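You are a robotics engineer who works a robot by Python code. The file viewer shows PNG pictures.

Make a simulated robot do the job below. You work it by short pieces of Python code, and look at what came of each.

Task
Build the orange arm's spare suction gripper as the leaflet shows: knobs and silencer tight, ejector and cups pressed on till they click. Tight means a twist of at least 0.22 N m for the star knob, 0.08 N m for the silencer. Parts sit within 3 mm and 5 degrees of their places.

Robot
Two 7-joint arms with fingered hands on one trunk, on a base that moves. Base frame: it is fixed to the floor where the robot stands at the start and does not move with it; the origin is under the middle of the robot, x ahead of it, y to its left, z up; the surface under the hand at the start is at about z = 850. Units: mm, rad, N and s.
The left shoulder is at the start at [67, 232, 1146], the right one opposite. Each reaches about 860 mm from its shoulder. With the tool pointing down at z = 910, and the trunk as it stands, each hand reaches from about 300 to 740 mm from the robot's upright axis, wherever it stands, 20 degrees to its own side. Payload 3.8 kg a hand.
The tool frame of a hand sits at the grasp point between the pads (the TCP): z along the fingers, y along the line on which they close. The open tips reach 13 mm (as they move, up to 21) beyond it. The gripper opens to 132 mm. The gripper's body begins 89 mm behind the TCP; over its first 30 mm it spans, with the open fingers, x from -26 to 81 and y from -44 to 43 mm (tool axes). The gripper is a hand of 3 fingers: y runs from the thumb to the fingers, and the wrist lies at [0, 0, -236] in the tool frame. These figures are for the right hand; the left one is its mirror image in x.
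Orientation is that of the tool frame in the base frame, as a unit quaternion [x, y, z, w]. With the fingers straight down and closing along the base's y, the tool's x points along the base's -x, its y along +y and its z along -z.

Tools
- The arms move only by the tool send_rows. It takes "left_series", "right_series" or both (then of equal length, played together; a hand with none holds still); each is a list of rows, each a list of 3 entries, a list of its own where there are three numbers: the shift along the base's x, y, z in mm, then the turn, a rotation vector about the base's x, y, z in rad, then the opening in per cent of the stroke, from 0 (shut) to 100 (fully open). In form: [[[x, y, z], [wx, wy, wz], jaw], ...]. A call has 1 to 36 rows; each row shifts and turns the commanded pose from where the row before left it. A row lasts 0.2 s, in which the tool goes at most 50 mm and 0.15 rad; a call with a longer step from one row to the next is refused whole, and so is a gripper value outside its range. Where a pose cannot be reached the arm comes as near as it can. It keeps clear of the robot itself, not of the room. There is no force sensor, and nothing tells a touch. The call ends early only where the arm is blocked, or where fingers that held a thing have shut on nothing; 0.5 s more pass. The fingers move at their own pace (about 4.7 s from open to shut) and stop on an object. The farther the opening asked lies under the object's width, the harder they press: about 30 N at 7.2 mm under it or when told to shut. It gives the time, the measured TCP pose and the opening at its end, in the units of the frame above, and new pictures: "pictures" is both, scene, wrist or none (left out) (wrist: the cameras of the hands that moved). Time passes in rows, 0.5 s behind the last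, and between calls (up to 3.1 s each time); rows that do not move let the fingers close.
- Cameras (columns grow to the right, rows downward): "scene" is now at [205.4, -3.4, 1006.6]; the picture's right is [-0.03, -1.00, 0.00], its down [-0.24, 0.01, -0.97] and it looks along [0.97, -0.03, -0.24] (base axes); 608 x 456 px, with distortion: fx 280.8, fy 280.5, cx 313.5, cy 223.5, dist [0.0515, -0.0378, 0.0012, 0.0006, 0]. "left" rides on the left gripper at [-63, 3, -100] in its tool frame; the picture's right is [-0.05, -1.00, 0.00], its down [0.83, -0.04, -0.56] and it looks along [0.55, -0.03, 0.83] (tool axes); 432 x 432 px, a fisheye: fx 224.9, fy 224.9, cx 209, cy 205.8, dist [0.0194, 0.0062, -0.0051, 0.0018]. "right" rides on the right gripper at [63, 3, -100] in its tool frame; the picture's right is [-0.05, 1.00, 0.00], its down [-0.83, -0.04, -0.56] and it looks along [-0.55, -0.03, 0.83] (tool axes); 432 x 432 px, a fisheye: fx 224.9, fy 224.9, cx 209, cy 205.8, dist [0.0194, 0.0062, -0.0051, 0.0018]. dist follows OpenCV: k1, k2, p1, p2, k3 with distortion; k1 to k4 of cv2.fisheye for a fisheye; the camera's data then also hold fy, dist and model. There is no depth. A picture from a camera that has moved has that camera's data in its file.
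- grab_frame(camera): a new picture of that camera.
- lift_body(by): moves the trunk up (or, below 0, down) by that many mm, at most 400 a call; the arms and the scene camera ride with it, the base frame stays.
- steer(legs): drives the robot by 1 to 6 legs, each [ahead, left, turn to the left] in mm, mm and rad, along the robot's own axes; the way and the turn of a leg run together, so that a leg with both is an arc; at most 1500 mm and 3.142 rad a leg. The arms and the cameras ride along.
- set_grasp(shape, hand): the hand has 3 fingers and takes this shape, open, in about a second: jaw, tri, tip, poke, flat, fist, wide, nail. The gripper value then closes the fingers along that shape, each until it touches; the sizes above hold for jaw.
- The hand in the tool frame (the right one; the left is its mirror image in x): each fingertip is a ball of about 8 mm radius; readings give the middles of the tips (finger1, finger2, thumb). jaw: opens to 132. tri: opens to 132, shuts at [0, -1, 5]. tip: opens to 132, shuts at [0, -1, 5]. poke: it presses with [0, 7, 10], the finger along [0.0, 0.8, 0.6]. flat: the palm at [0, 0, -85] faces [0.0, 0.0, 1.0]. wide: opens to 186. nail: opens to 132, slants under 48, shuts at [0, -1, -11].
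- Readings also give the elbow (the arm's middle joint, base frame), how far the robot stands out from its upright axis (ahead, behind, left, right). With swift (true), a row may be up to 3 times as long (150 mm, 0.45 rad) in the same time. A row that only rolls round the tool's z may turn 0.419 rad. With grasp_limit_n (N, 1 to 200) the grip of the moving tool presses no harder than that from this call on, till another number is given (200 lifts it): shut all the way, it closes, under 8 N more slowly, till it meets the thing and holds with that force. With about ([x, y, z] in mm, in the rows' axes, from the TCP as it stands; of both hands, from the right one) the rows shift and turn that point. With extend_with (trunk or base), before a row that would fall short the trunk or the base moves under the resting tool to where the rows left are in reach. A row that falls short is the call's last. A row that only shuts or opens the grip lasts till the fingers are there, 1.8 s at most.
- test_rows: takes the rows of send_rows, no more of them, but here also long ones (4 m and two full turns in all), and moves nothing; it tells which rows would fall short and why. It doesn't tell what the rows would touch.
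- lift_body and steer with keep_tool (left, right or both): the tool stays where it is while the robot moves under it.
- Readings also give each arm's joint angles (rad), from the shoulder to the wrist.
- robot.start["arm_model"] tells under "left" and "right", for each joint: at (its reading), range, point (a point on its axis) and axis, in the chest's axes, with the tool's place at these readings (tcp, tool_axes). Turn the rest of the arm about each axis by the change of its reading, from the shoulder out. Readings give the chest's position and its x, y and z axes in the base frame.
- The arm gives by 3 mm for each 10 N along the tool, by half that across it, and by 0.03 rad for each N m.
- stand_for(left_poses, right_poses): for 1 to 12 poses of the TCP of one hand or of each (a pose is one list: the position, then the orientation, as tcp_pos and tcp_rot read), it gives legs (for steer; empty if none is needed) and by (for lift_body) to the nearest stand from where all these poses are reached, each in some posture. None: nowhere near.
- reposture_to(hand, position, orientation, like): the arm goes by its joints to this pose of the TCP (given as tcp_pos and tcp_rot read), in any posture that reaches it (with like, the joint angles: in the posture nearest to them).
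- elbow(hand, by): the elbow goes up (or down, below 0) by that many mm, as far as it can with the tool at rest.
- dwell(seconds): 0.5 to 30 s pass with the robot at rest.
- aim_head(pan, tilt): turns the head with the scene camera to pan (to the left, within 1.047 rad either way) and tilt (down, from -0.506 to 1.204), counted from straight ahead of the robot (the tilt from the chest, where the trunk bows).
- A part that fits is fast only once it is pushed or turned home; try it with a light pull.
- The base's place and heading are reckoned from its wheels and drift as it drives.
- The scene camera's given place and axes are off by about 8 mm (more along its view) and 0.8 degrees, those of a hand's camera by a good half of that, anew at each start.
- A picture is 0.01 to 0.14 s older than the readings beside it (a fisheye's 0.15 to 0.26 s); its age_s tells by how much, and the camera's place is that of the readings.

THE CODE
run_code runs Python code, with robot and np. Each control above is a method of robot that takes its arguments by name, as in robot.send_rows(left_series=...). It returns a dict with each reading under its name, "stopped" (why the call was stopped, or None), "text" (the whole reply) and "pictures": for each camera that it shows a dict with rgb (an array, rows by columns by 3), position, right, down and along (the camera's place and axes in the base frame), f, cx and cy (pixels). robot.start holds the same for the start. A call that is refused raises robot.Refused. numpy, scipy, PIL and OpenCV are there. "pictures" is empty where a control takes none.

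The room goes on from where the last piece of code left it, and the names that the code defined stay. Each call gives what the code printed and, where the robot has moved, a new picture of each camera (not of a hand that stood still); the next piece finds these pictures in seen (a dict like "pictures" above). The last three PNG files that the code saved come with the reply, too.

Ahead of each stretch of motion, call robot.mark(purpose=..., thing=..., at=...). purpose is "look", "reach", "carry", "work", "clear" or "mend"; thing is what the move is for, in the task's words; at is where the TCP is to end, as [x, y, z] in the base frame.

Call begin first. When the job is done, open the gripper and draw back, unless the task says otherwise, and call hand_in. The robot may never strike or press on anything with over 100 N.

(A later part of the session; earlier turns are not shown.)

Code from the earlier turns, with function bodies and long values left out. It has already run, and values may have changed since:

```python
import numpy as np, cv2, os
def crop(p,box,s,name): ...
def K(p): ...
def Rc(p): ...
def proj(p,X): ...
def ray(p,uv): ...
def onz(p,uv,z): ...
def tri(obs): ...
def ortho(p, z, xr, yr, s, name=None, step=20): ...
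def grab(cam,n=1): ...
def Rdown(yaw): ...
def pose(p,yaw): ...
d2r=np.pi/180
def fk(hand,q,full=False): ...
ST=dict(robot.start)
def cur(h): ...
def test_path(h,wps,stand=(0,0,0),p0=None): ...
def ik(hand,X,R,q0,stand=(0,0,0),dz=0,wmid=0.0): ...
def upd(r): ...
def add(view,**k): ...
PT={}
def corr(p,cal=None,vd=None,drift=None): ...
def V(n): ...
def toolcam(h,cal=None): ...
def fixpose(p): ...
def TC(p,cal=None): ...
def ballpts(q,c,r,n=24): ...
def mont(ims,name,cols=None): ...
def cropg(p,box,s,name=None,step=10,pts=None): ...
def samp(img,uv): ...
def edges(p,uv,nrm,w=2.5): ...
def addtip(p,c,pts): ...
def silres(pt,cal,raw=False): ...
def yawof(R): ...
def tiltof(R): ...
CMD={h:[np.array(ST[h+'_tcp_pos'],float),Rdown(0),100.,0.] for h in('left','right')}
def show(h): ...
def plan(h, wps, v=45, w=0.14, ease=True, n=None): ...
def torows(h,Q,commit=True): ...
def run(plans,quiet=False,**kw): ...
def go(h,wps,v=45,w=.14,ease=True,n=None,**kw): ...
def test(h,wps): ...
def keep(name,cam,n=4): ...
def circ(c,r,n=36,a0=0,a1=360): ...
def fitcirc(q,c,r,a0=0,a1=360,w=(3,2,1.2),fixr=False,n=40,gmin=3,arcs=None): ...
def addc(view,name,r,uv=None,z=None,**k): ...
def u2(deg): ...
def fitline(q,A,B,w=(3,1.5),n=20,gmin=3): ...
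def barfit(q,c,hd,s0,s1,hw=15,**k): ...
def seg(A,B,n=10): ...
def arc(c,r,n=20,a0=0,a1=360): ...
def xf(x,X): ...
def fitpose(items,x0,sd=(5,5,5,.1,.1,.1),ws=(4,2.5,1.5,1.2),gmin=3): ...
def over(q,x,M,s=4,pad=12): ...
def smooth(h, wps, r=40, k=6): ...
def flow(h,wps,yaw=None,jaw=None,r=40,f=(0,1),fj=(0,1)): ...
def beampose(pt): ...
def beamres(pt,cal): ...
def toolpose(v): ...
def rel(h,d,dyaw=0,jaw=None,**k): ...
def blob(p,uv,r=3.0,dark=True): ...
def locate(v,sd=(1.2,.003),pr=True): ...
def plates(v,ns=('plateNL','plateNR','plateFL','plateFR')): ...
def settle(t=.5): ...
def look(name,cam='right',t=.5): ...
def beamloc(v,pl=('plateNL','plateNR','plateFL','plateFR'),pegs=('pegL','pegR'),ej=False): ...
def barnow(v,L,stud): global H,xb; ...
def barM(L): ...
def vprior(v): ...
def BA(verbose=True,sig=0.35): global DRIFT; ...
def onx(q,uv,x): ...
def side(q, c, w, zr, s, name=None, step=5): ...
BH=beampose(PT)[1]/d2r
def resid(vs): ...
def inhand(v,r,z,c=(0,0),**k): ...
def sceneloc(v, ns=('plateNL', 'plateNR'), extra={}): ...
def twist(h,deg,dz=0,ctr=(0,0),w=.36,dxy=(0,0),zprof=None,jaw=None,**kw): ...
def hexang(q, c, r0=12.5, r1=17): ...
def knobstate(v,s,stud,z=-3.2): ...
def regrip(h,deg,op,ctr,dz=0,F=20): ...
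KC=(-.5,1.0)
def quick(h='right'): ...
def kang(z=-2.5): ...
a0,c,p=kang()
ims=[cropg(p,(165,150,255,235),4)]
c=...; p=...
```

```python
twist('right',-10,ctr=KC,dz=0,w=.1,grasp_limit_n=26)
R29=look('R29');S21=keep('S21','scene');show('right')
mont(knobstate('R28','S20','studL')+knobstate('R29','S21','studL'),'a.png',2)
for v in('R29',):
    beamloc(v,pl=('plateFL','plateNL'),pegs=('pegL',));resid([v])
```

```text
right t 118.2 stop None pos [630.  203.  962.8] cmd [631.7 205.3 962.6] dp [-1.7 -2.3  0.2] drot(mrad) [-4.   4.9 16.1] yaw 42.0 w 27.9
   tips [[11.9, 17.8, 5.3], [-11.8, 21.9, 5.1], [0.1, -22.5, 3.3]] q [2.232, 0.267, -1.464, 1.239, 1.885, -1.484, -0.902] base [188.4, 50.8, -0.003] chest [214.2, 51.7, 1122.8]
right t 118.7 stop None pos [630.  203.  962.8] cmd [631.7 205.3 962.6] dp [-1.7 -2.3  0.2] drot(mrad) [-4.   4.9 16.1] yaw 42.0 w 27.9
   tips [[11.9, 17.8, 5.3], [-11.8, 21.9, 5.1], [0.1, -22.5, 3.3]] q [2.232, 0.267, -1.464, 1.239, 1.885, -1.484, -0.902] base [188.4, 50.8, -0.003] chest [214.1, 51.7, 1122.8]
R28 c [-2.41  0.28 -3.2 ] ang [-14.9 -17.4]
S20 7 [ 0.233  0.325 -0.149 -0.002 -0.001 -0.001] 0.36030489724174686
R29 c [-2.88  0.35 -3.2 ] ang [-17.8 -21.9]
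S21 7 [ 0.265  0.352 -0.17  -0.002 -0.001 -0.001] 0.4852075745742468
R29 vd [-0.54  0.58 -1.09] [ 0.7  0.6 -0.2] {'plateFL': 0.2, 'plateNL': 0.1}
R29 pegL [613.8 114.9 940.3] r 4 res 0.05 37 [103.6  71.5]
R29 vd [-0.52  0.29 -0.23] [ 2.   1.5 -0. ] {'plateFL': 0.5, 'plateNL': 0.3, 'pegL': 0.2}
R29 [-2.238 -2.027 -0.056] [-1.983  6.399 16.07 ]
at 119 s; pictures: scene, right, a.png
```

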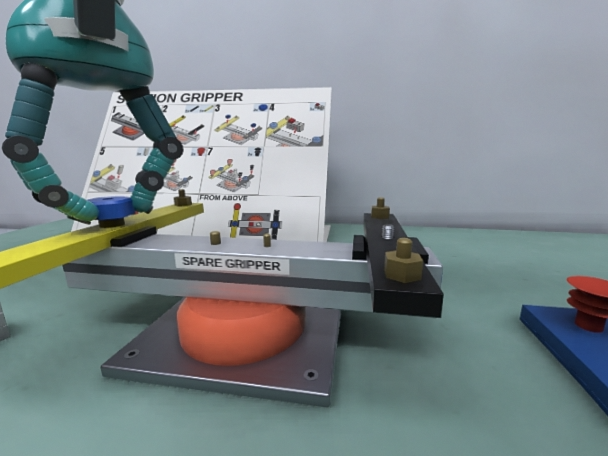

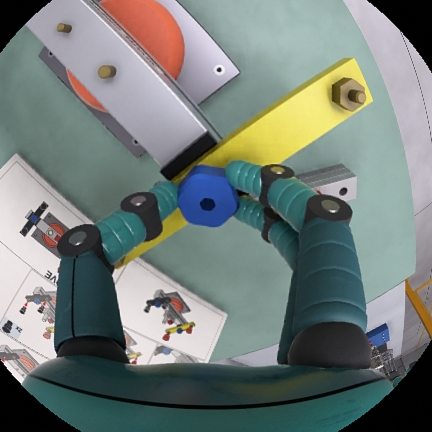

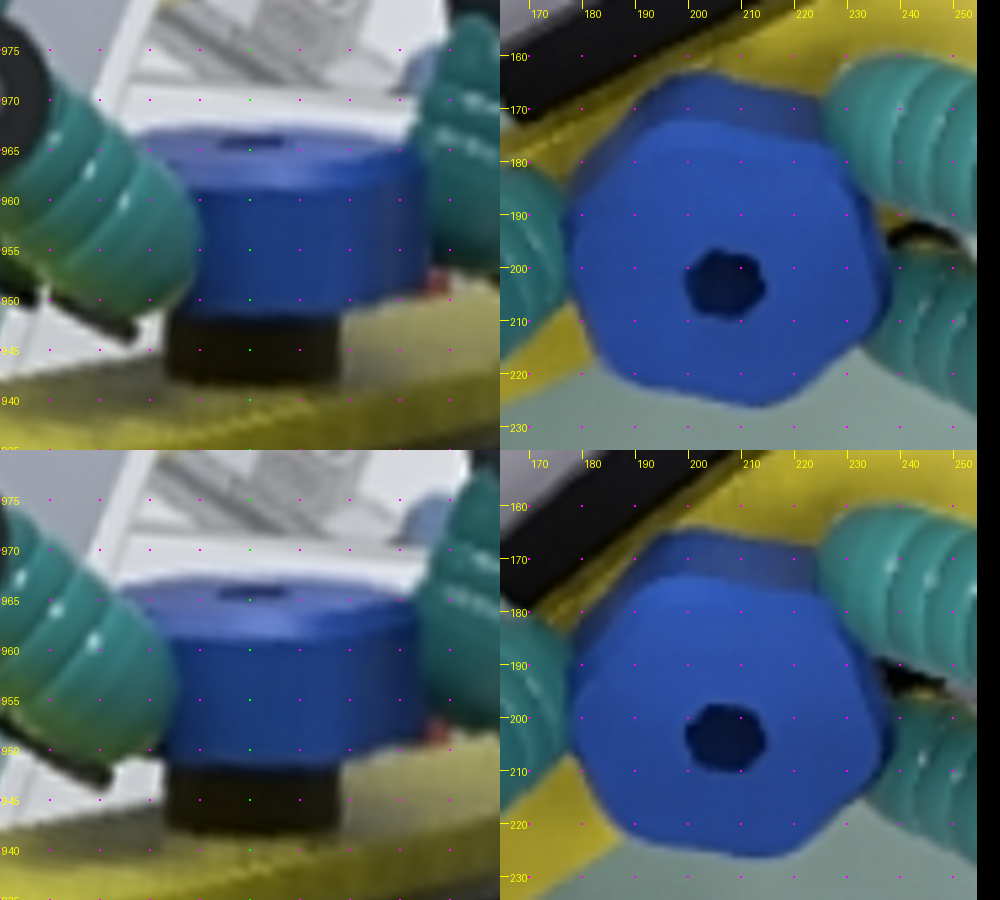

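```python
for n in('knob1','knob2'): print(n,hexang(V('R15'),PT[n]),hexang(V('R1'),PT[n]))
def handballs(op):
    t=op/2+8;f=(t-20.5)/11;B=[]
    for x,s,d,pp in((12,1,35.1+9.1*f,45.4+5*f),(-12,1,35.1+9.1*f,45.4+5*f),(0,-1,30.3+8.5*f,48.4+6*f)):
        J=np.array([[x,s*(t+(s<0)),4.7,8],[x,s*(t+6),7,6],[x,s*d,-15.5,9.8],[x,s*pp,-47,11]])
        B.append(J[1:2])
        for a,b in((0,2),(2,3)): B.append(J[a]+(J[b]-J[a])*np.linspace(0,1,7)[:,None])
    return np.concatenate(B)
def cyls(n):
    x,y,z=PT[n]
    if n.startswith('red'): return [(x,y,20,z-5,z),(x,y,16.5,z-21,z),(x,y,9,z-36,z)]
    if n.startswith('blk'): return [(x,y,15,z-5,z),(x,y,12.3,z-21,z),(x,y,9,z-36,z)]
    if n=='sil': return [(x,y,11,z-38,z)]
    return [(x,y,17.7,z-24,z)]
def clear(X,yaw,op,names):
    B=handballs(op);W_=np.array(X)+Rdown(yaw*d2r).apply(B[:,:3]);o={}
    for n in names:
        o[n]=round(float(min((np.hypot(np.maximum(np.hypot(W_[:,0]-x,W_[:,1]-y)-r,0),np.maximum(np.maximum(W_[:,2]-z1,0),0))-B[:,3]).min() for x,y,r,z0,z1 in cyls(n))),1)
    return o
for y in range(0,75,5): print(y,clear([*PT['knob2'][:2],888],y,43,['sil','red2','blk1','blk2']))
test('right',[([631,205,1010],None,None),([509,-309.5,1000],20,None),([509,-309.5,888],None,None),([509,-309.5,1000],None,None),([589,-20.5,1000],150,None),([589,-20.5,968],150,None),([589,-20.5,968],-170,None)])
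```

```text
knob1 [-11.6 -10.7] [-14.5 -13.2]
knob2 [11.9 13.5] [14.7 11.6]
0 {'sil': -3.6, 'red2': 24.5, 'blk1': 34.5, 'blk2': 24.4}
5 {'sil': -0.6, 'red2': 27.2, 'blk1': 37.9, 'blk2': 21.3}
10 {'sil': 2.6, 'red2': 29.9, 'blk1': 41.4, 'blk2': 18.4}
15 {'sil': 5.8, 'red2': 30.3, 'blk1': 45.1, 'blk2': 15.8}
20 {'sil': 9.0, 'red2': 27.7, 'blk1': 48.8, 'blk2': 13.5}
25 {'sil': 12.3, 'red2': 24.8, 'blk1': 52.5, 'blk2': 11.6}
30 {'sil': 15.5, 'red2': 21.7, 'blk1': 55.5, 'blk2': 10.3}
35 {'sil': 18.7, 'red2': 18.6, 'blk1': 58.2, 'blk2': 9.5}
40 {'sil': 21.8, 'red2': 15.3, 'blk1': 61.0, 'blk2': 9.4}
45 {'sil': 24.7, 'red2': 12.1, 'blk1': 63.8, 'blk2': 9.8}
50 {'sil': 27.4, 'red2': 8.9, 'blk1': 66.5, 'blk2': 10.9}
55 {'sil': 29.9, 'red2': 5.7, 'blk1': 66.1, 'blk2': 12.5}
60 {'sil': 32.4, 'red2': 2.6, 'blk1': 62.9, 'blk2': 14.5}
65 {'sil': 30.7, 'red2': -0.3, 'blk1': 59.7, 'blk2': 17.0}
70 {'sil': 28.1, 'red2': -3.0, 'blk1': 56.4, 'blk2': 19.8}
every row is in reach
right fingertips at the last pose, as now bent (base frame): [[604.0, -37.0, 963.0], [581.0, -45.0, 963.0], [585.0, 1.0, 965.0]]
at 119 s; pictures: scene
```

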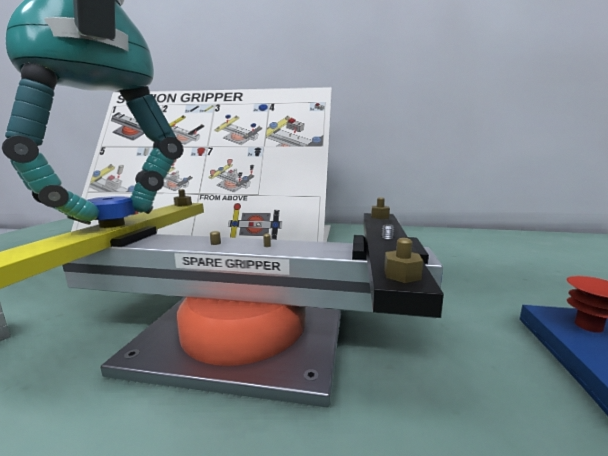

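```python
c=CMD['right'][0].copy()
robot.mark(purpose='clear',thing='star knob',at=[c[0],c[1],1005])
go('right',[(None,None,33)],ease=False)
G=PT['knob2']-Rdown(16*d2r).apply([-.3,.7,0])
robot.mark(purpose='reach',thing='star knob',at=[G[0],G[1],887.5])
go('right',flow('right',[c+[0,0,45],[575,-60,1003],[G[0],G[1],965],[G[0],G[1],887.5]],yaw=16,r=30,f=(.1,.8)))
R30=look('R30');kc,W_=inhand('R30',4,-2.8);assert np.hypot(kc[0]+.3,kc[1]-.7)<2.5
go('right',[(None,None,0)],ease=False,grasp_limit_n=20)
assert 26<ST['right_width']<36
T=np.r_[PT['studR'][:2]+[1.4,1.4],976.5]
robot.mark(purpose='carry',thing='star knob',at=[T[0],T[1],968])
go('right',flow('right',[[G[0],G[1],960],[550,-160,1005],T+[-8,-25,27],T],yaw=150,r=30,f=(.11,.96)))
R31=look('R31');S22=keep('S22','scene')
q=V('R31');cropg(q,(0,0,432,432),2.4,'a.png',step=20,pts=proj(q,list(PT.values())))
side(sceneloc('S22'),PT['studR'],30,(925,995),12,'b.png')
```

```text
right t 120.1 stop None pos [632.6 205.6 962.8] cmd [631.7 205.3 962.6] dp [0.9 0.3 0.2] drot(mrad) [ 1.2  2.6 -1. ] yaw 42.0 w 43.2
   tips [[12.1, 30.1, 4.8], [-12.2, 29.4, 6.0], [0.3, -31.9, 4.8]] q [2.234, 0.265, -1.464, 1.23, 1.885, -1.482, -0.892] base [188.4, 50.8, -0.003] chest [214.5, 52.0, 1122.8]
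right t 123.9 stop None pos [ 509.  -310.2  888. ] cmd [ 508.4 -309.5  887.5] dp [ 0.6 -0.7  0.5] drot(mrad) [ 2.3 -1.7 -4.5] yaw 16.0 w 43.5
   tips [[12.1, 30.1, 4.8], [-12.2, 29.4, 6.0], [0.3, -31.9, 4.8]] q [1.826, 1.969, -1.644, 2.405, 1.648, -1.241, -1.044] base [188.4, 50.8, -0.003] chest [214.7, 52.1, 1122.3]
R30 in hand [ 0.56  2.2  -2.8 ] r 3.93 res 0.15 world [ 508.16 -308.24  891.1 ]
right t 125.9 stop None pos [ 509.2 -310.3  888.2] cmd [ 508.4 -309.5  887.5] dp [ 0.8 -0.8  0.7] drot(mrad) [ 2.3 -1.7 -4.5] yaw 16.0 w 29.1
   tips [[10.7, 21.1, 5.7], [-11.6, 20.1, 4.6], [-0.4, -23.5, 4.2]] q [1.826, 1.969, -1.642, 2.405, 1.648, -1.241, -1.044] base [188.4, 50.8, -0.003] chest [214.8, 52.0, 1122.3]
right t 130.4 stop None pos [591.1 -20.5 977.9] cmd [590.5 -19.1 976.5] dp [ 0.6 -1.4  1.4] drot(mrad) [ 0.5  1.9 -4.7] yaw 150.0 w 28.4
   tips [[10.7, 21.1, 5.7], [-11.6, 20.1, 4.6], [-0.4, -23.5, 4.2]] q [2.098, 0.986, -1.388, 2.035, 1.854, -1.487, -2.693] base [188.4, 50.9, -0.003] chest [214.4, 52.1, 1123.0]
S22 7 [ 0.121  0.175 -0.021 -0.002 -0.     0.   ] 0.10598212834131004
at 131 s; pictures: scene, right, a.png, b.png
```

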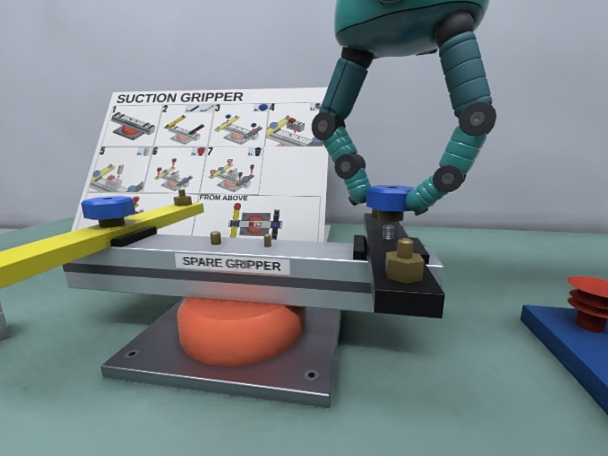

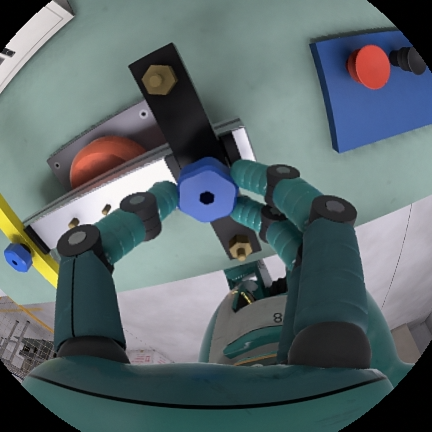

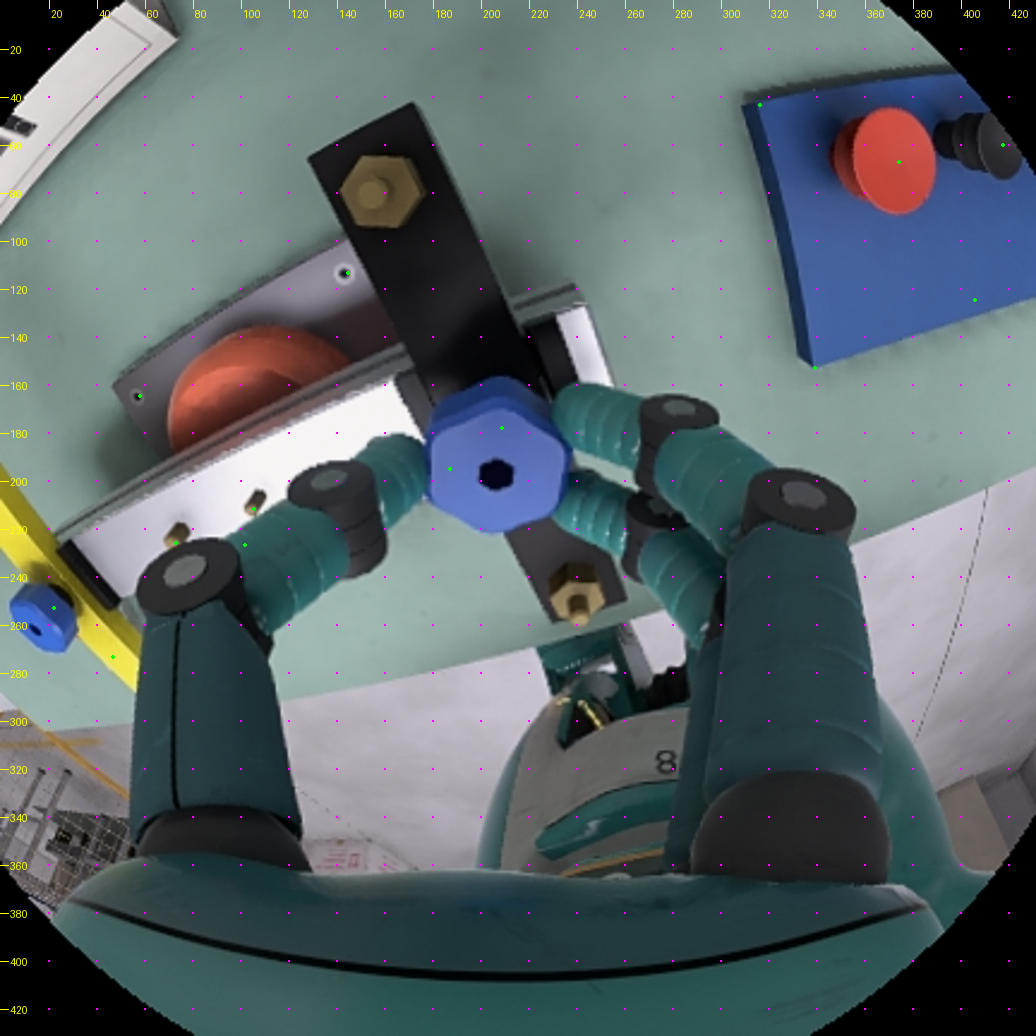

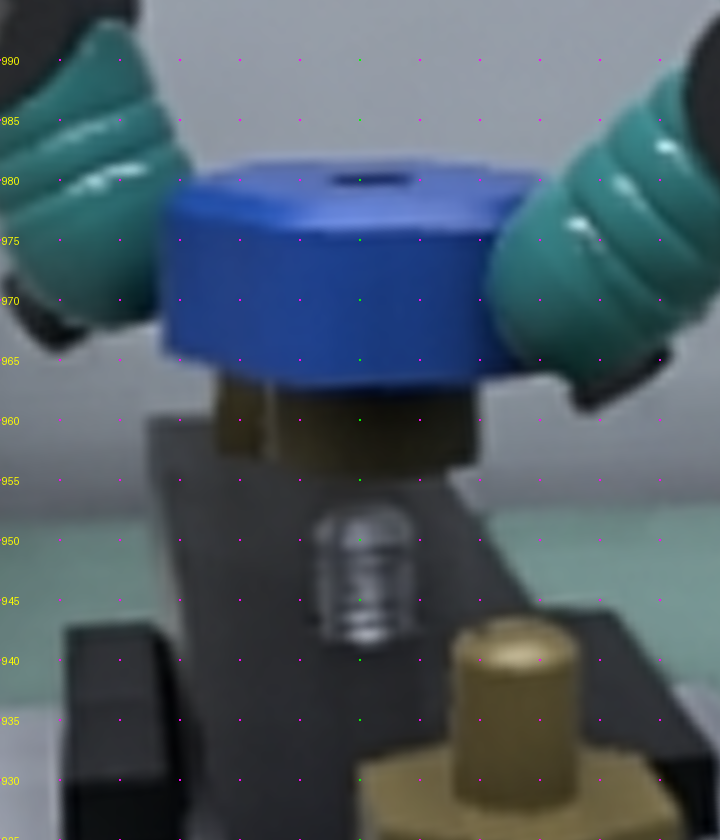

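```python
beamloc('R31',pl=('plateFL','plateFR'),pegs=());addc('R31','red1',20);addc('R31','pegR',3,w=(1.2,1),fixr=True);locate('R31');resid(['R31'])
kc,W_=inhand('R31',4,-2.8);print('need',PT['studR']-W_,hexang(TC(R31),kc))
print(tri([(V('R31'),proj(TC(R31),kc)[0]),(V('S22'),blob(S22,proj(V('S22'),W_)[0],2))]))
```

```text
R31 vd [-0.63 -1.03 -0.43] [-0.9  0.6 -0.3] {'plateFL': 0.0, 'plateFR': 0.1}
R31 vd [-0.63 -1.03 -0.43] [-0.9  0.6 -0.3] {'plateFL': 0.0, 'plateFR': 0.1}
R31 red1 [ 587.3 -188.6  901.9] r 20.03 res 0.09 40 [373.3  66.8]
R31 pegR [605.4  70.9 940.3] r 3 res 0.22 35 [104.6 212.6]
R31 vd [-0.25 -0.83 -0.53] [-1.2  2.3 -0.5] {'plateFL': 0.1, 'plateFR': 0.3, 'red1': 0.0, 'pegR': 0.3}
R31 [ 0.467 -2.505  0.971] [ 2.66   1.254 -5.201]
R31 in hand [ 0.94  0.21 -2.8 ] r 3.91 res 0.12 world [591.66 -22.29 980.27]
need [ -2.574   1.767 -28.806] [7.8 8.3]
(array([591.44 , -21.952, 979.759]), [array([-0.3,  0.1]), array([0.2, 0. ])])
at 131 s; pictures: none, as the robot has not moved
```

```python
c=CMD['right'][0].copy()
go('right',[(c+[-2.2,1.6,-3],160,None),(c+[-2.2,1.6,-9.5],None,None)],v=3,quiet=True)
S23=keep('S23','scene');q=sceneloc('S23');im0=side(q,PT['studR'],25,(935,980),10)
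a,kc,p=kang();print(a,kc,cur('right')[0]-CMD['right'][0])
top=blob(S23,proj(q,[*PT['studR'][:2],971])[0],2);r_=ray(q,top)[0];zt=q['position'][2]+r_[2]/np.linalg.norm(r_[:2])*np.linalg.norm(PT['studR'][:2]-q['position'][:2]);print('top',zt)
im0.save('b.png');assert zt<972.5
robot.mark(purpose='work',thing='star knob',at=[589,-20.5,963])
KC=(0.3,0.4)
twist('right',-338,ctr=KC,dz=-1.7)
R32=look('R32');S24=keep('S24','scene')
mont([im0]+knobstate('R32','S24','studR',-2.5),'a.png')
```

```text
S23 7 [ 0.213  0.1   -0.107 -0.002 -0.     0.   ] 0.11278895367499331
[8.3 8.9] [ 0.675  0.176 -2.5  ] [-0.486 -2.378  2.1  ]
top 971.3365021402478
right t 136.3 stop None pos [587.1 -18.8 966.3] cmd [588.1 -17.6 965.3] dp [-1.  -1.2  1. ] drot(mrad) [-4.  -0.1 -4.9] yaw -178.0 w 27.5
   tips [[10.7, 21.1, 5.7], [-11.6, 20.5, 6.7], [-0.4, -23.5, 4.2]] q [2.63, 0.89, -2.077, 2.04, 2.15, -1.009, 2.833] base [188.4, 50.8, -0.003] chest [214.4, 51.9, 1123.1]
R32 c [ 0.67  0.4  -2.5 ] ang [6.7 9.1]
S24 7 [ 0.257 -0.12   0.026 -0.001  0.     0.001] 0.13120151746466036
at 137 s; pictures: scene, right, b.png, a.png
```

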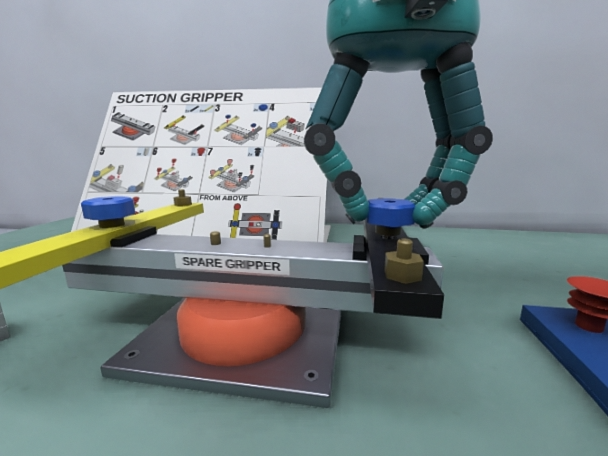

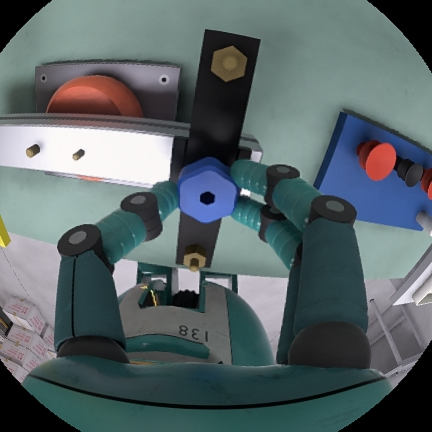

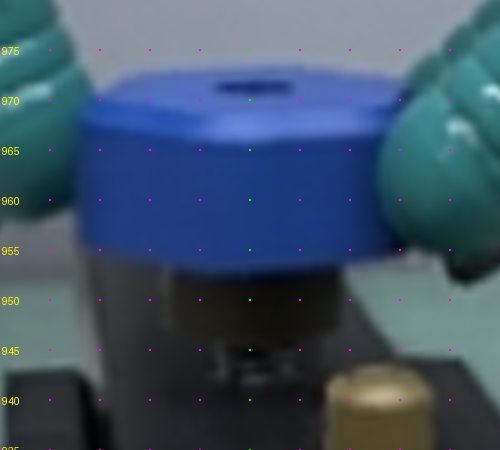

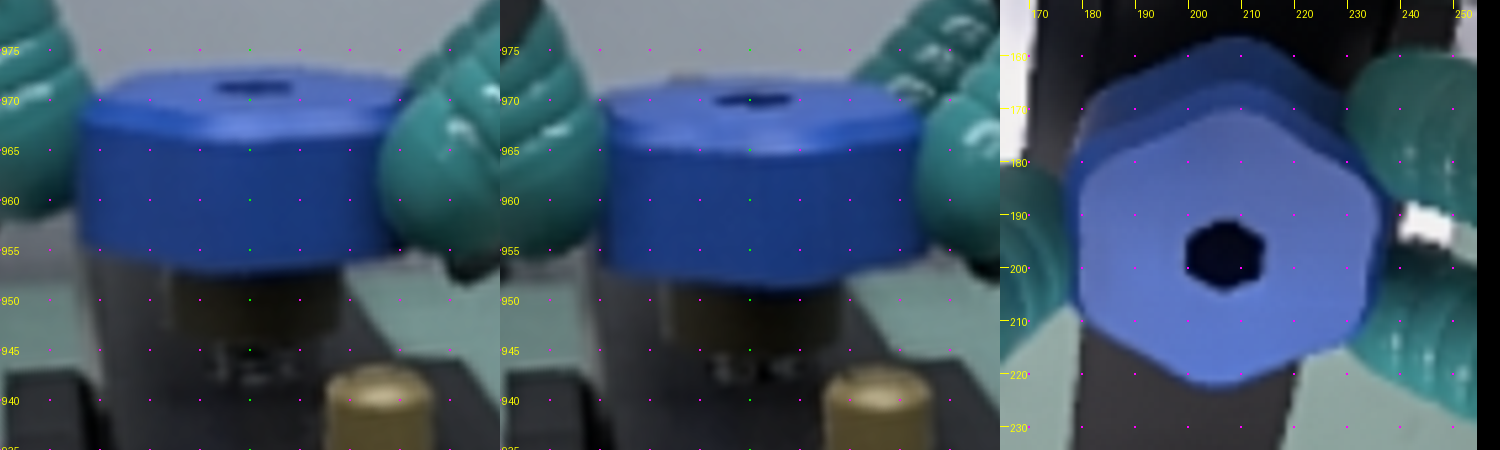

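```python
def topz(name,stud,z0):
    S=keep(name,'scene');q=sceneloc(name);top=blob(S,proj(q,[*PT[stud][:2],z0])[0],2);r_=ray(q,top)[0]
    return q['position'][2]+r_[2]/np.linalg.norm(r_[:2])*np.linalg.norm(PT[stud][:2]-q['position'][:2])
ims=[]
for i,(b,dz) in enumerate([(330,1.2),(330,0),(300,0)]):
    go('right',[(None,None,33)],ease=False,quiet=True)
    twist('right',b,ctr=KC,dz=dz,w=.4,quiet=True,dxy=(-.2,-.6) if i==0 else (0,0))
    go('right',[(None,None,0)],ease=False,grasp_limit_n=20,quiet=True)
    twist('right',-b,ctr=KC,dz=-1.25*b/360,w=.4)
    a,kc,p=kang();print(a,kc,'top',topz('S25','studR',968));ims.append(cropg(p,(165,150,255,235),4))
mont(ims+[side(V('S25'),PT['studR'],25,(935,980),7)],'a.png')
```

```text
right t 147.1 stop None pos [588.1 -20.2 966.3] cmd [587.9 -18.2 965.4] dp [ 0.2 -2.   0.9] drot(mrad) [-0.   2.  -4.9] yaw -178.0 w 28.5
   tips [[11.6, 21.3, 5.8], [-12.3, 21.0, 5.4], [-0.1, -23.0, 4.5]] q [2.618, 0.899, -2.065, 2.044, 2.14, -1.014, 2.84] base [188.4, 50.8, -0.003] chest [214.6, 52.1, 1122.8]
S25 7 [ 0.221  0.246 -0.107 -0.002 -0.001  0.   ] 0.23742321970152602
[-21.4 -24. ] [ 0.307  0.456 -2.5  ] top 968.8557927259541
right t 157.5 stop None pos [588.7 -20.1 963.8] cmd [587.9 -18.2 964.2] dp [ 0.8 -1.9 -0.4] drot(mrad) [-2.   2.  -6.9] yaw -178.0 w 28.0
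   tips [[12.4, 20.5, 4.5], [-11.9, 19.2, 4.9], [0.1, -22.0, 3.4]] q [2.608, 0.902, -2.054, 2.047, 2.128, -1.021, 2.852] base [188.4, 50.8, -0.003] chest [214.9, 52.3, 1121.9]
S25 7 [ 0.635 -0.398 -0.044 -0.     0.001  0.   ] 0.8627895482850363
[ 8.6 10.1] [ 0.553 -0.665 -2.5  ] top 967.3914235824494
right t 166.9 stop None pos [586.  -18.5 963.2] cmd [587.9 -18.2 963.2] dp [-1.9 -0.3  0. ] drot(mrad) [-4.   1.9 -0.9] yaw -178.0 w 28.0
   tips [[12.3, 20.8, 4.5], [-11.5, 19.5, 4.8], [-0.2, -22.3, 4.0]] q [2.602, 0.901, -2.054, 2.047, 2.124, -1.016, 2.848] base [188.4, 50.8, -0.003] chest [214.8, 52.4, 1122.1]
S25 7 [ 0.178  0.176 -0.043 -0.002 -0.     0.   ] 0.12599704988491567
[ 9.6 11.6] [ 0.802  0.348 -2.5  ] top 966.8231196596872
at 167 s; pictures: scene, right, a.png
```

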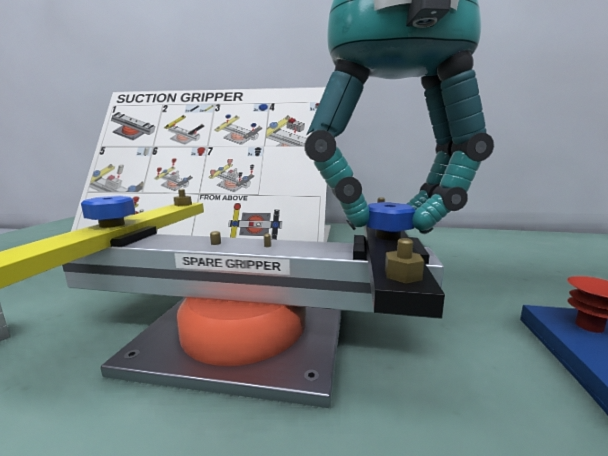

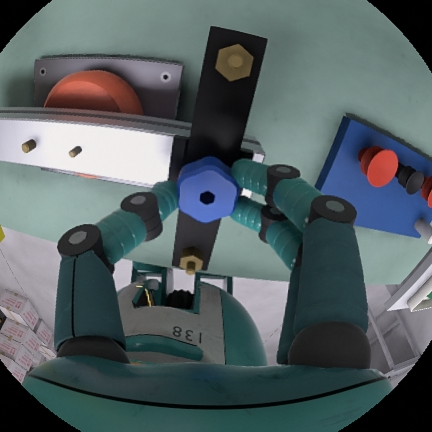

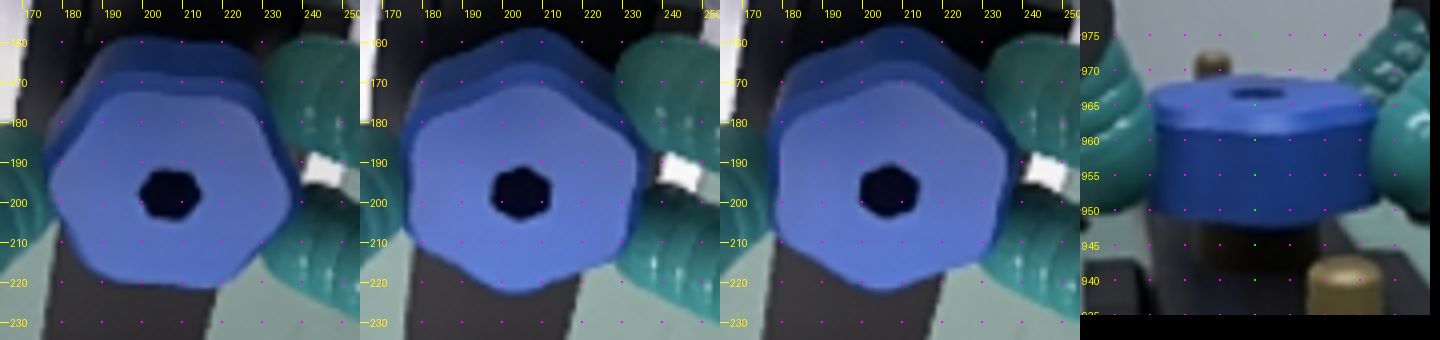

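```python
regrip('right',297,33,KC,dz=0,F=26)
a0,c,p=kang();print(a0,c);ims=[cropg(p,(165,150,255,235),4)]
for i,d in enumerate([175,35,30,30,30]):
    twist('right',-d,ctr=KC,dz=-1.25*d/360,quiet=True,w=.36 if i==0 else .2)
    a,c,p=kang();lag=(a-a0+50)%60-50;print(round(CMD['right'][3]/d2r),a,lag,c.round(2),ST['right_width'],ST['right_fingertips'],(1000*(cur('right')[1]*CMD['right'][1].inv()).as_rotvec()).round(0));ims.append(cropg(p,(165,150,255,235),4))
    if lag.mean()<-8: break
mont(ims,'b.png',3);print(topz('S26','studR',966))
```

```text
right t 172.9 stop None pos [589.3 -19.  963.7] cmd [588.4 -18.1 963.2] dp [ 0.9 -0.9  0.5] drot(mrad) [0.3 4.5 1.3] yaw 119.0 w 27.2
   tips [[11.2, 19.6, 4.5], [-12.5, 19.5, 5.4], [0.3, -23.1, 3.7]] q [2.101, 0.977, -1.44, 2.049, 1.836, -1.44, -2.147] base [188.4, 50.8, -0.003] chest [214.4, 52.1, 1123.1]
[7.8 7.4] [-0.127  0.173 -2.5  ]
-56 [7.5 3.3] [-0.3 -4.1] [-0.29  0.14 -2.5 ] 26.9 [[11.2, 19.6, 4.5], [-12.5, 19.5, 5.4], [0.3, -23.1, 3.7]] [ 3. -4. -2.]
-91 [4.3 3.6] [-3.5 -3.8] [-0.26  0.2  -2.5 ] 27.0 [[11.2, 19.6, 4.5], [-12.5, 19.5, 5.4], [0.3, -23.1, 3.7]] [-6. -3.  9.]
-121 [-14.8 -15.3] [-22.6 -22.7] [-3.17 -0.05 -2.5 ] 26.5 [[11.8, 18.4, 5.2], [-11.5, 20.7, 5.5], [0.3, -23.1, 3.7]] [ 4. -2.  9.]
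S26 7 [ 0.356  0.253 -0.207 -0.002 -0.001  0.   ] 1.544828978655005
965.9963678724301
at 178 s; pictures: scene, right, b.png
```

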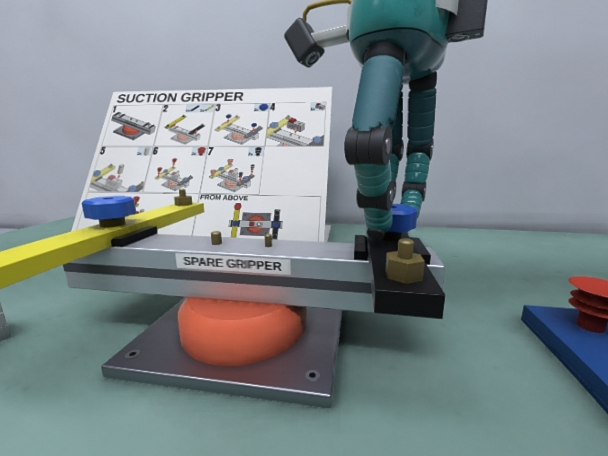

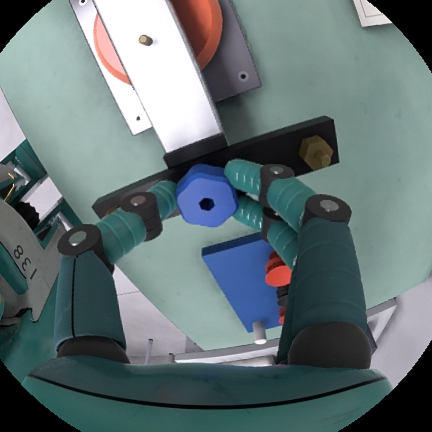

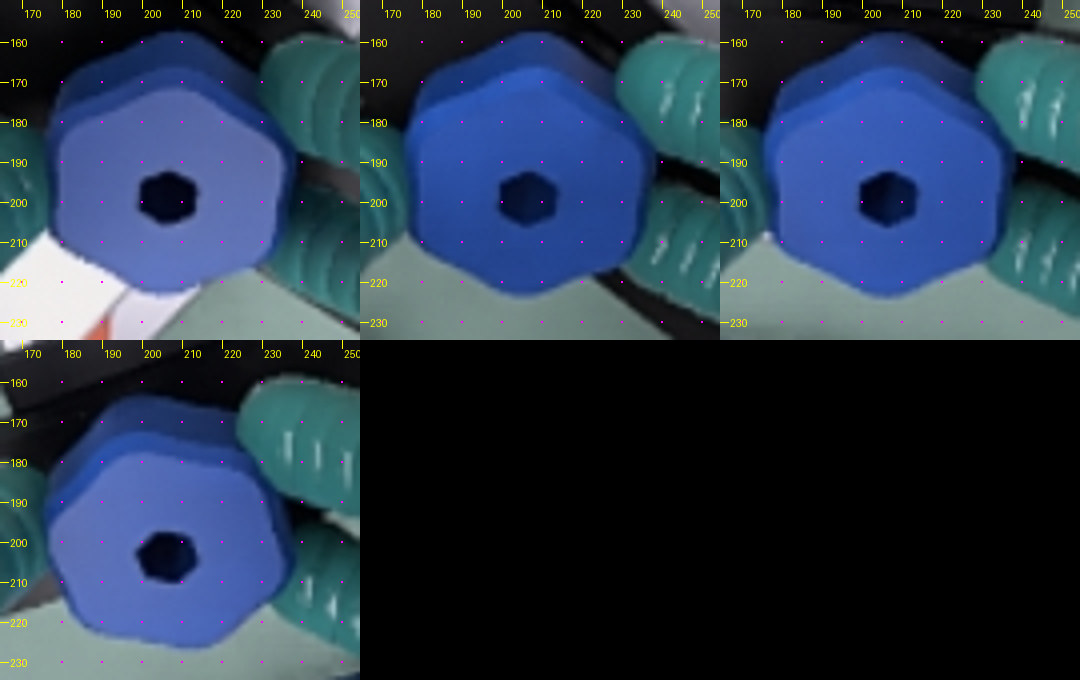

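```python
twist('right',-9,ctr=KC,w=.1,grasp_limit_n=28)
settle();show('right');a,c,p=kang();print(a,c);QT=np.array(ST['right_joint angles']);RT=cur('right')[1]
for y in range(-130,140,20): print(y,clear([*PT['sil'][:2],899],y,34,['red2','blk2']))
c=CMD['right'][0]
test('right',[(c+[0,0,50],None,None),([530,-250,1010],-20,None),([494,-355,960],30,None),([494,-355,897],None,None),([494,-355,980],None,None),([550,-150,1040],90,None),([606,75,1040],150,None),([606,75,997],150,None),([606,75,997],-175,None)])
```

```text
right t 179.2 stop None pos [589.7 -16.8 962.5] cmd [587.7 -18.6 962.3] dp [2.  1.8 0.2] drot(mrad) [ 2.7 -1.  14.4] yaw -130.0 w 26.7
   tips [[11.8, 18.4, 5.2], [-11.8, 21.6, 5.2], [0.3, -23.1, 3.7]] q [2.475, 0.944, -1.895, 2.047, 2.026, -1.122, 2.065] base [188.4, 50.8, -0.003] chest [214.9, 52.7, 1122.4]
right t 179.7 stop None pos [589.7 -16.8 962.5] cmd [587.7 -18.6 962.3] dp [2.  1.8 0.2] drot(mrad) [ 5.3 -1.9 14.4] yaw -130.0 w 26.7
   tips [[11.8, 18.4, 5.2], [-12.9, 21.3, 5.3], [0.3, -23.1, 3.7]] q [2.475, 0.946, -1.895, 2.049, 2.025, -1.121, 2.065] base [188.4, 50.8, -0.003] chest [214.8, 52.6, 1122.4]
[-18.4 -22.3] [-3.43   0.206 -2.5  ]
-130 {'red2': 42.3, 'blk2': 4.3}
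-110 {'red2': 30.9, 'blk2': 4.2}
-90 {'red2': 21.7, 'blk2': 3.9}
-70 {'red2': 19.2, 'blk2': 4.7}
-50 {'red2': 20.2, 'blk2': 13.0}
-30 {'red2': 19.9, 'blk2': 23.7}
-10 {'red2': 27.3, 'blk2': 33.2}
10 {'red2': 38.5, 'blk2': 34.7}
30 {'red2': 48.8, 'blk2': 24.3}
50 {'red2': 54.1, 'blk2': 14.6}
70 {'red2': 43.3, 'blk2': 8.5}
90 {'red2': 33.3, 'blk2': 8.8}
110 {'red2': 26.3, 'blk2': 15.2}
130 {'red2': 25.2, 'blk2': 25.0}
every row is in reach
right fingertips at the last pose, as now bent (base frame): [[620.0, 57.0, 992.0], [596.0, 52.0, 992.0], [604.0, 97.0, 993.0]]
at 180 s; pictures: scene, right
```

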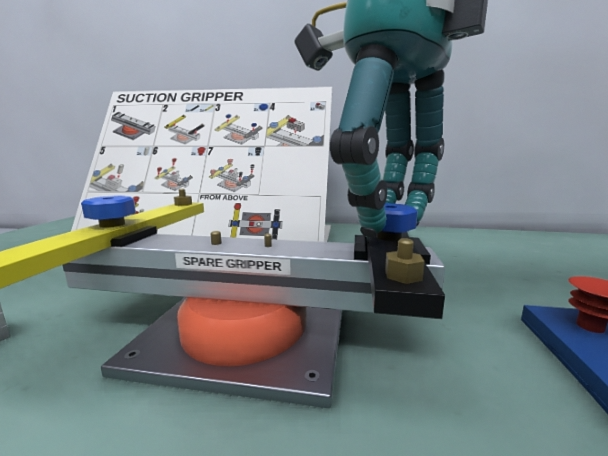

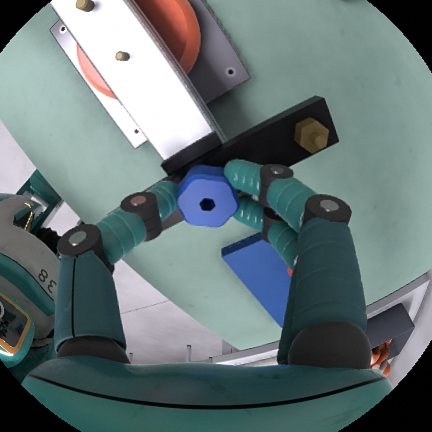

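```python
c=CMD['right'][0].copy()
robot.mark(purpose='clear',thing='star knob',at=[c[0],c[1],1005])
go('right',[(None,None,33)],ease=False)
print('spring back',1000*(cur('right')[1]*RT.inv()).as_rotvec())
G=PT['sil']-Rdown(30*d2r).apply([0,2,0])
robot.mark(purpose='reach',thing='silencer',at=[G[0],G[1],935])
go('right',flow('right',[c+[0,0,45],[520,-280,1000],[G[0],G[1],935]],yaw=30,jaw=28,r=30,f=(0,1),fj=(.3,.8)),w=.145)
E=PT['ejhole']+20*u2(-33)
robot.mark(purpose='reach',thing='ejector',at=[E[0],E[1],875])
go('left',flow('left',[[E[0]+3,E[1]+10,965],[E[0],E[1],922]],yaw=-33,jaw=33,r=40))
L4=look('L4','left');R33=keep('R33','right')
q=V('L4');cropg(q,(140,0,432,260),4,'a.png',step=20,pts=proj(q,list(PT.values())))
ortho(q,885,(535,635),(275,375),8,'b.png',10)
```

```text
right t 180.9 stop None pos [587.7 -21.4 962.3] cmd [587.7 -18.6 962.3] dp [-0.  -2.8 -0. ] drot(mrad) [-3.5  2.8 -3.5] yaw -130.0 w 44.1
   tips [[13.1, 30.7, 4.8], [-12.3, 30.7, 5.2], [-0.5, -31.3, 4.5]] q [2.477, 0.949, -1.899, 2.053, 2.028, -1.126, 2.082] base [188.4, 50.8, -0.003] chest [213.9, 52.1, 1123.0]
spring back [ -8.837   4.7   -17.882]
right t 185.6 stop None pos [ 493.2 -355.2  935.1] cmd [ 494.2 -355.8  935. ] dp [-1.   0.6  0.1] drot(mrad) [-2.4  1.4  0.3] yaw 30.0 w 38.2
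   tips [[11.8, 26.6, 5.3], [-12.0, 27.7, 5.2], [-0.4, -27.9, 3.9]] q [2.243, 2.159, -1.894, 2.347, 1.73, -1.468, -1.496] base [188.4, 50.8, -0.003] chest [215.3, 52.4, 1122.4]
left t 187.2 stop None pos [583.6 324.8 923. ] cmd [585.1 323.8 922. ] dp [-1.5  1.   1. ] drot(mrad) [-3.6 -5.2 -2.4] yaw -33.0 w 44.3
   tips [[-12.7, 30.1, 4.2], [12.3, 30.4, 4.5], [-0.1, -30.7, 4.2]] q [2.232, 1.576, -1.899, 2.231, -1.368, 1.25, -1.133] base [188.4, 50.8, -0.003] chest [213.9, 52.0, 1123.1]
at 188 s; pictures: scene, right, left, a.png, b.png
```

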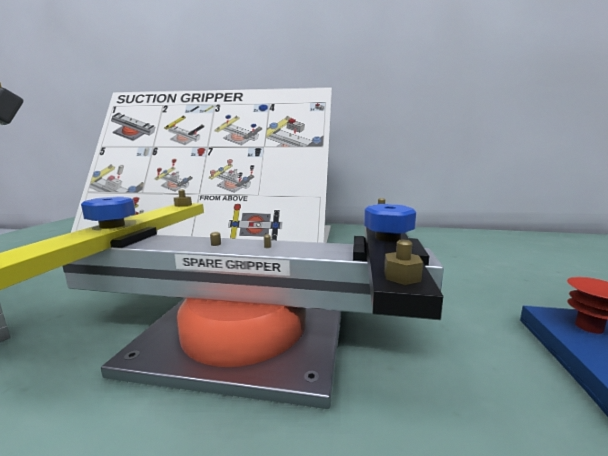

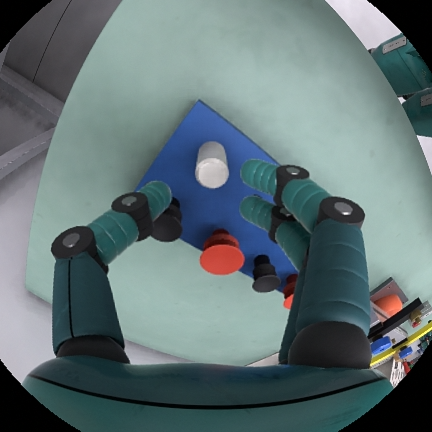

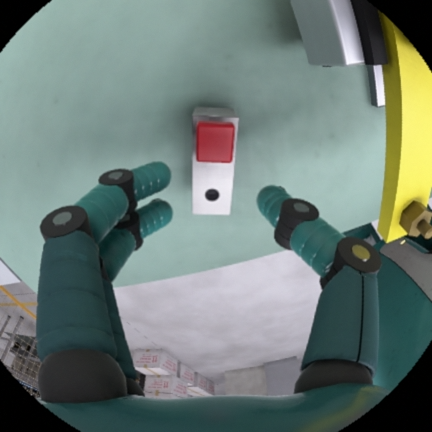

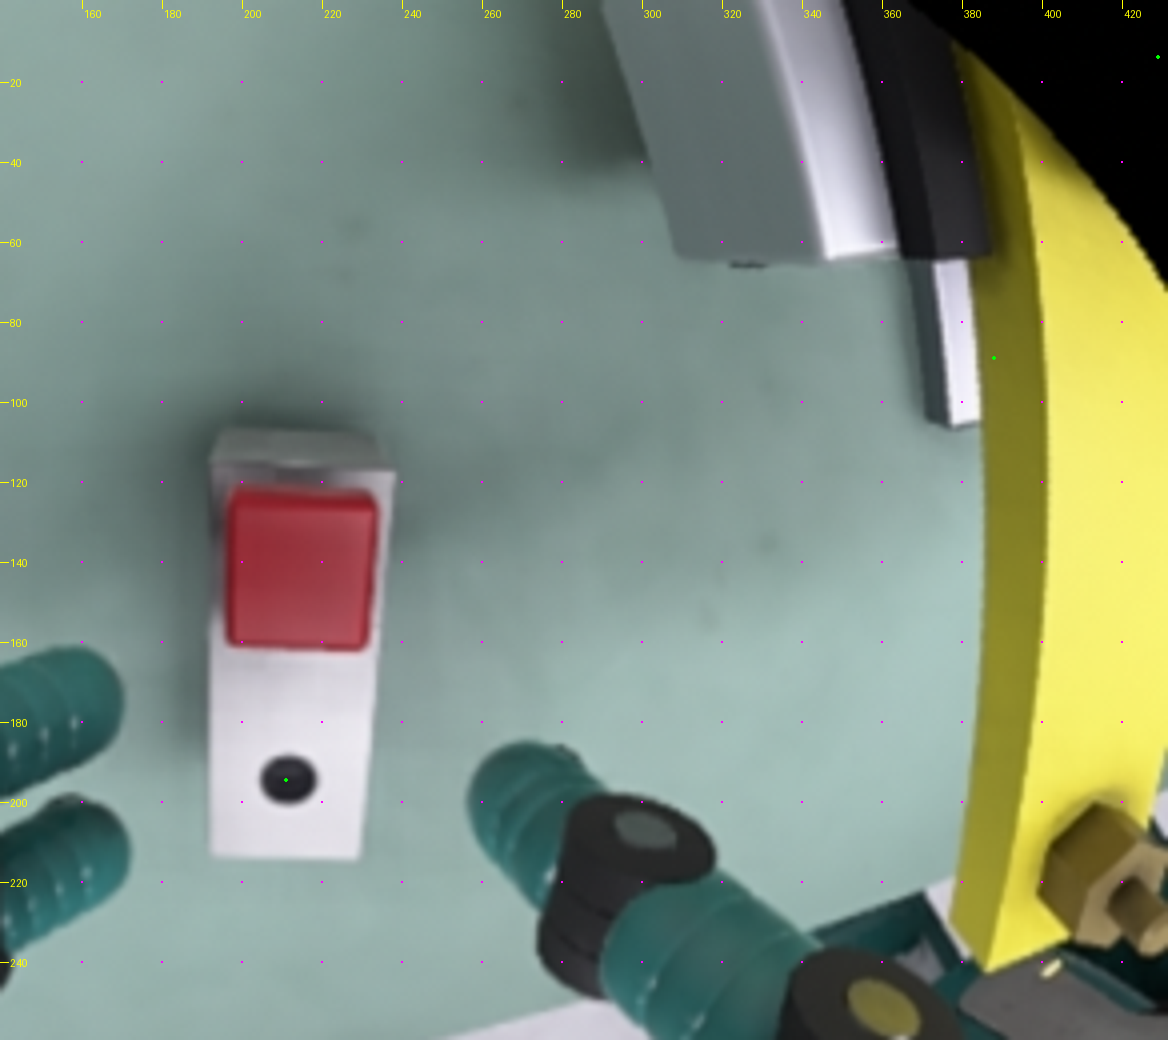

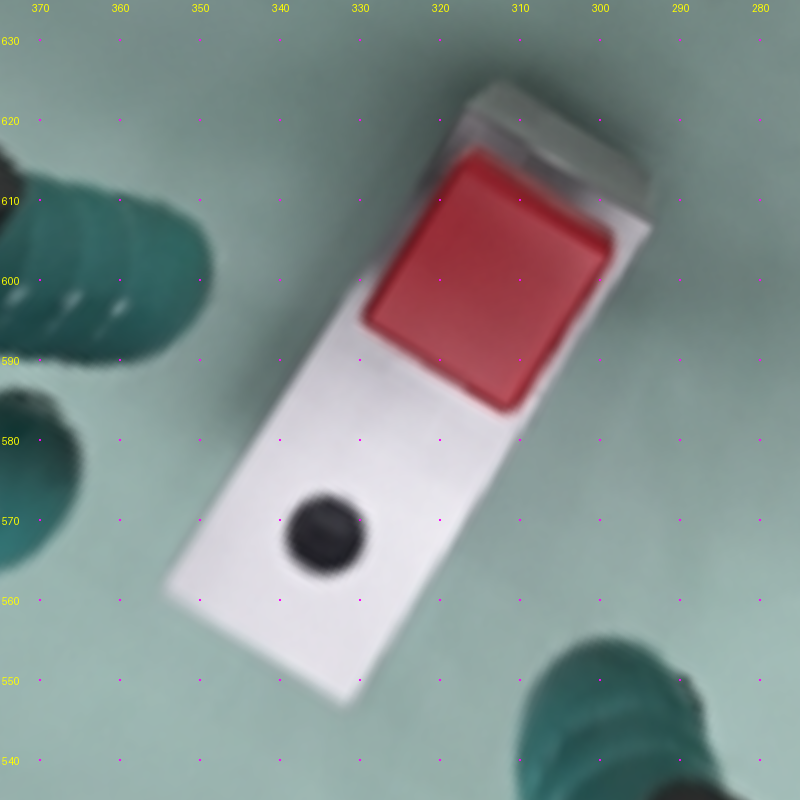

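```python
addc('L4','ejhole',5)
def ejM(L=35,Wd=13,hx=-18,full=True,sg=1):
    # origin: middle of the top face; +x*sg toward the red cap
    M=[seg([-L*sg,-Wd+2,0],[-L*sg,Wd-2,0],8),arc([hx*sg,0,0],5,16)]
    if full: M+=[seg([-L+2,s*Wd,0],[L-2,s*Wd,0],16) for s in(1,-1)]+[seg([L,-Wd+1,0],[L,-Wd+5,0],4)]
    return np.concatenate(M)
x,e,m=fitpose([(V('L4'),lambda x:ejM(*x[6:9]))],[584,324.2,885.5,0,0,-32.4*d2r,35,13,-18],(3,3,.01,.001,.001,.1,3,2,2),ws=(2,1.5,1.2));print(x,x[5]/d2r,e,m)
EJ=x.copy()
go('left',[([x[0],x[1],876],x[5]/d2r,None)],v=20,quiet=True)
go('left',[(None,None,0)],ease=False,grasp_limit_n=40)
L5=keep('L5','left')
assert 19<ST['left_width']<28
T=np.r_[(PT['pegL']+PT['pegR'])[:2]/2,876+(940.3-851.6)+7]
robot.mark(purpose='carry',thing='ejector',at=[T[0],T[1],955])
go('left',flow('left',[[x[0],x[1],1012],[T[0],T[1]+10,1012],T],yaw=BH+90,r=40,f=(.1,.93)),v=40)
L6=look('L6','left');S27=keep('S27','scene')
q=V('L6');cropg(q,(0,0,432,432),2.6,'a.png',step=20,pts=proj(q,list(PT.values())))
side(sceneloc('S27'),T,55,(920,1010),10,'b.png')
```

```text
L4 ejhole [568.2 334.4 885. ] r 4.9 res 0.03 40 [211.6 194.6]
[584.218 324.224 885.5     0.     -0.     -0.564  35.355  13.634 -18.66 ] -32.31645952650329 [0.082 0.064 0.01  0.001 0.001 0.002 0.095 0.05  0.149] 0.11353947999977586
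left t 190.7 stop None pos [583.8 324.5 876.1] cmd [584.2 324.2 876. ] dp [-0.4  0.3  0.1] drot(mrad) [-5.  -2.7 -5.5] yaw -32.3 w 25.0
   tips [[-12.5, 20.8, 4.8], [12.1, 20.3, 4.6], [0.3, -18.3, 2.3]] q [2.166, 1.529, -1.977, 2.234, -1.473, 1.131, -1.082] base [188.4, 50.8, -0.003] chest [213.9, 53.4, 1123.0]
left t 194.7 stop None pos [609.   90.6 970.6] cmd [610.   92.6 971.7] dp [-1.  -2.  -1.1] drot(mrad) [ 3.1  2.6 -7.6] yaw 79.4 w 24.8
   tips [[-12.5, 20.8, 4.8], [12.1, 20.3, 4.6], [0.3, -18.3, 2.3]] q [2.517, 0.838, -1.929, 1.913, -1.028, 1.119, 1.131] base [188.4, 50.8, -0.003] chest [214.1, 53.3, 1122.7]
S27 7 [ 0.177  0.113 -0.003 -0.001 -0.     0.   ] 0.08243263280462543
at 195 s; pictures: scene, left, a.png, b.png
```

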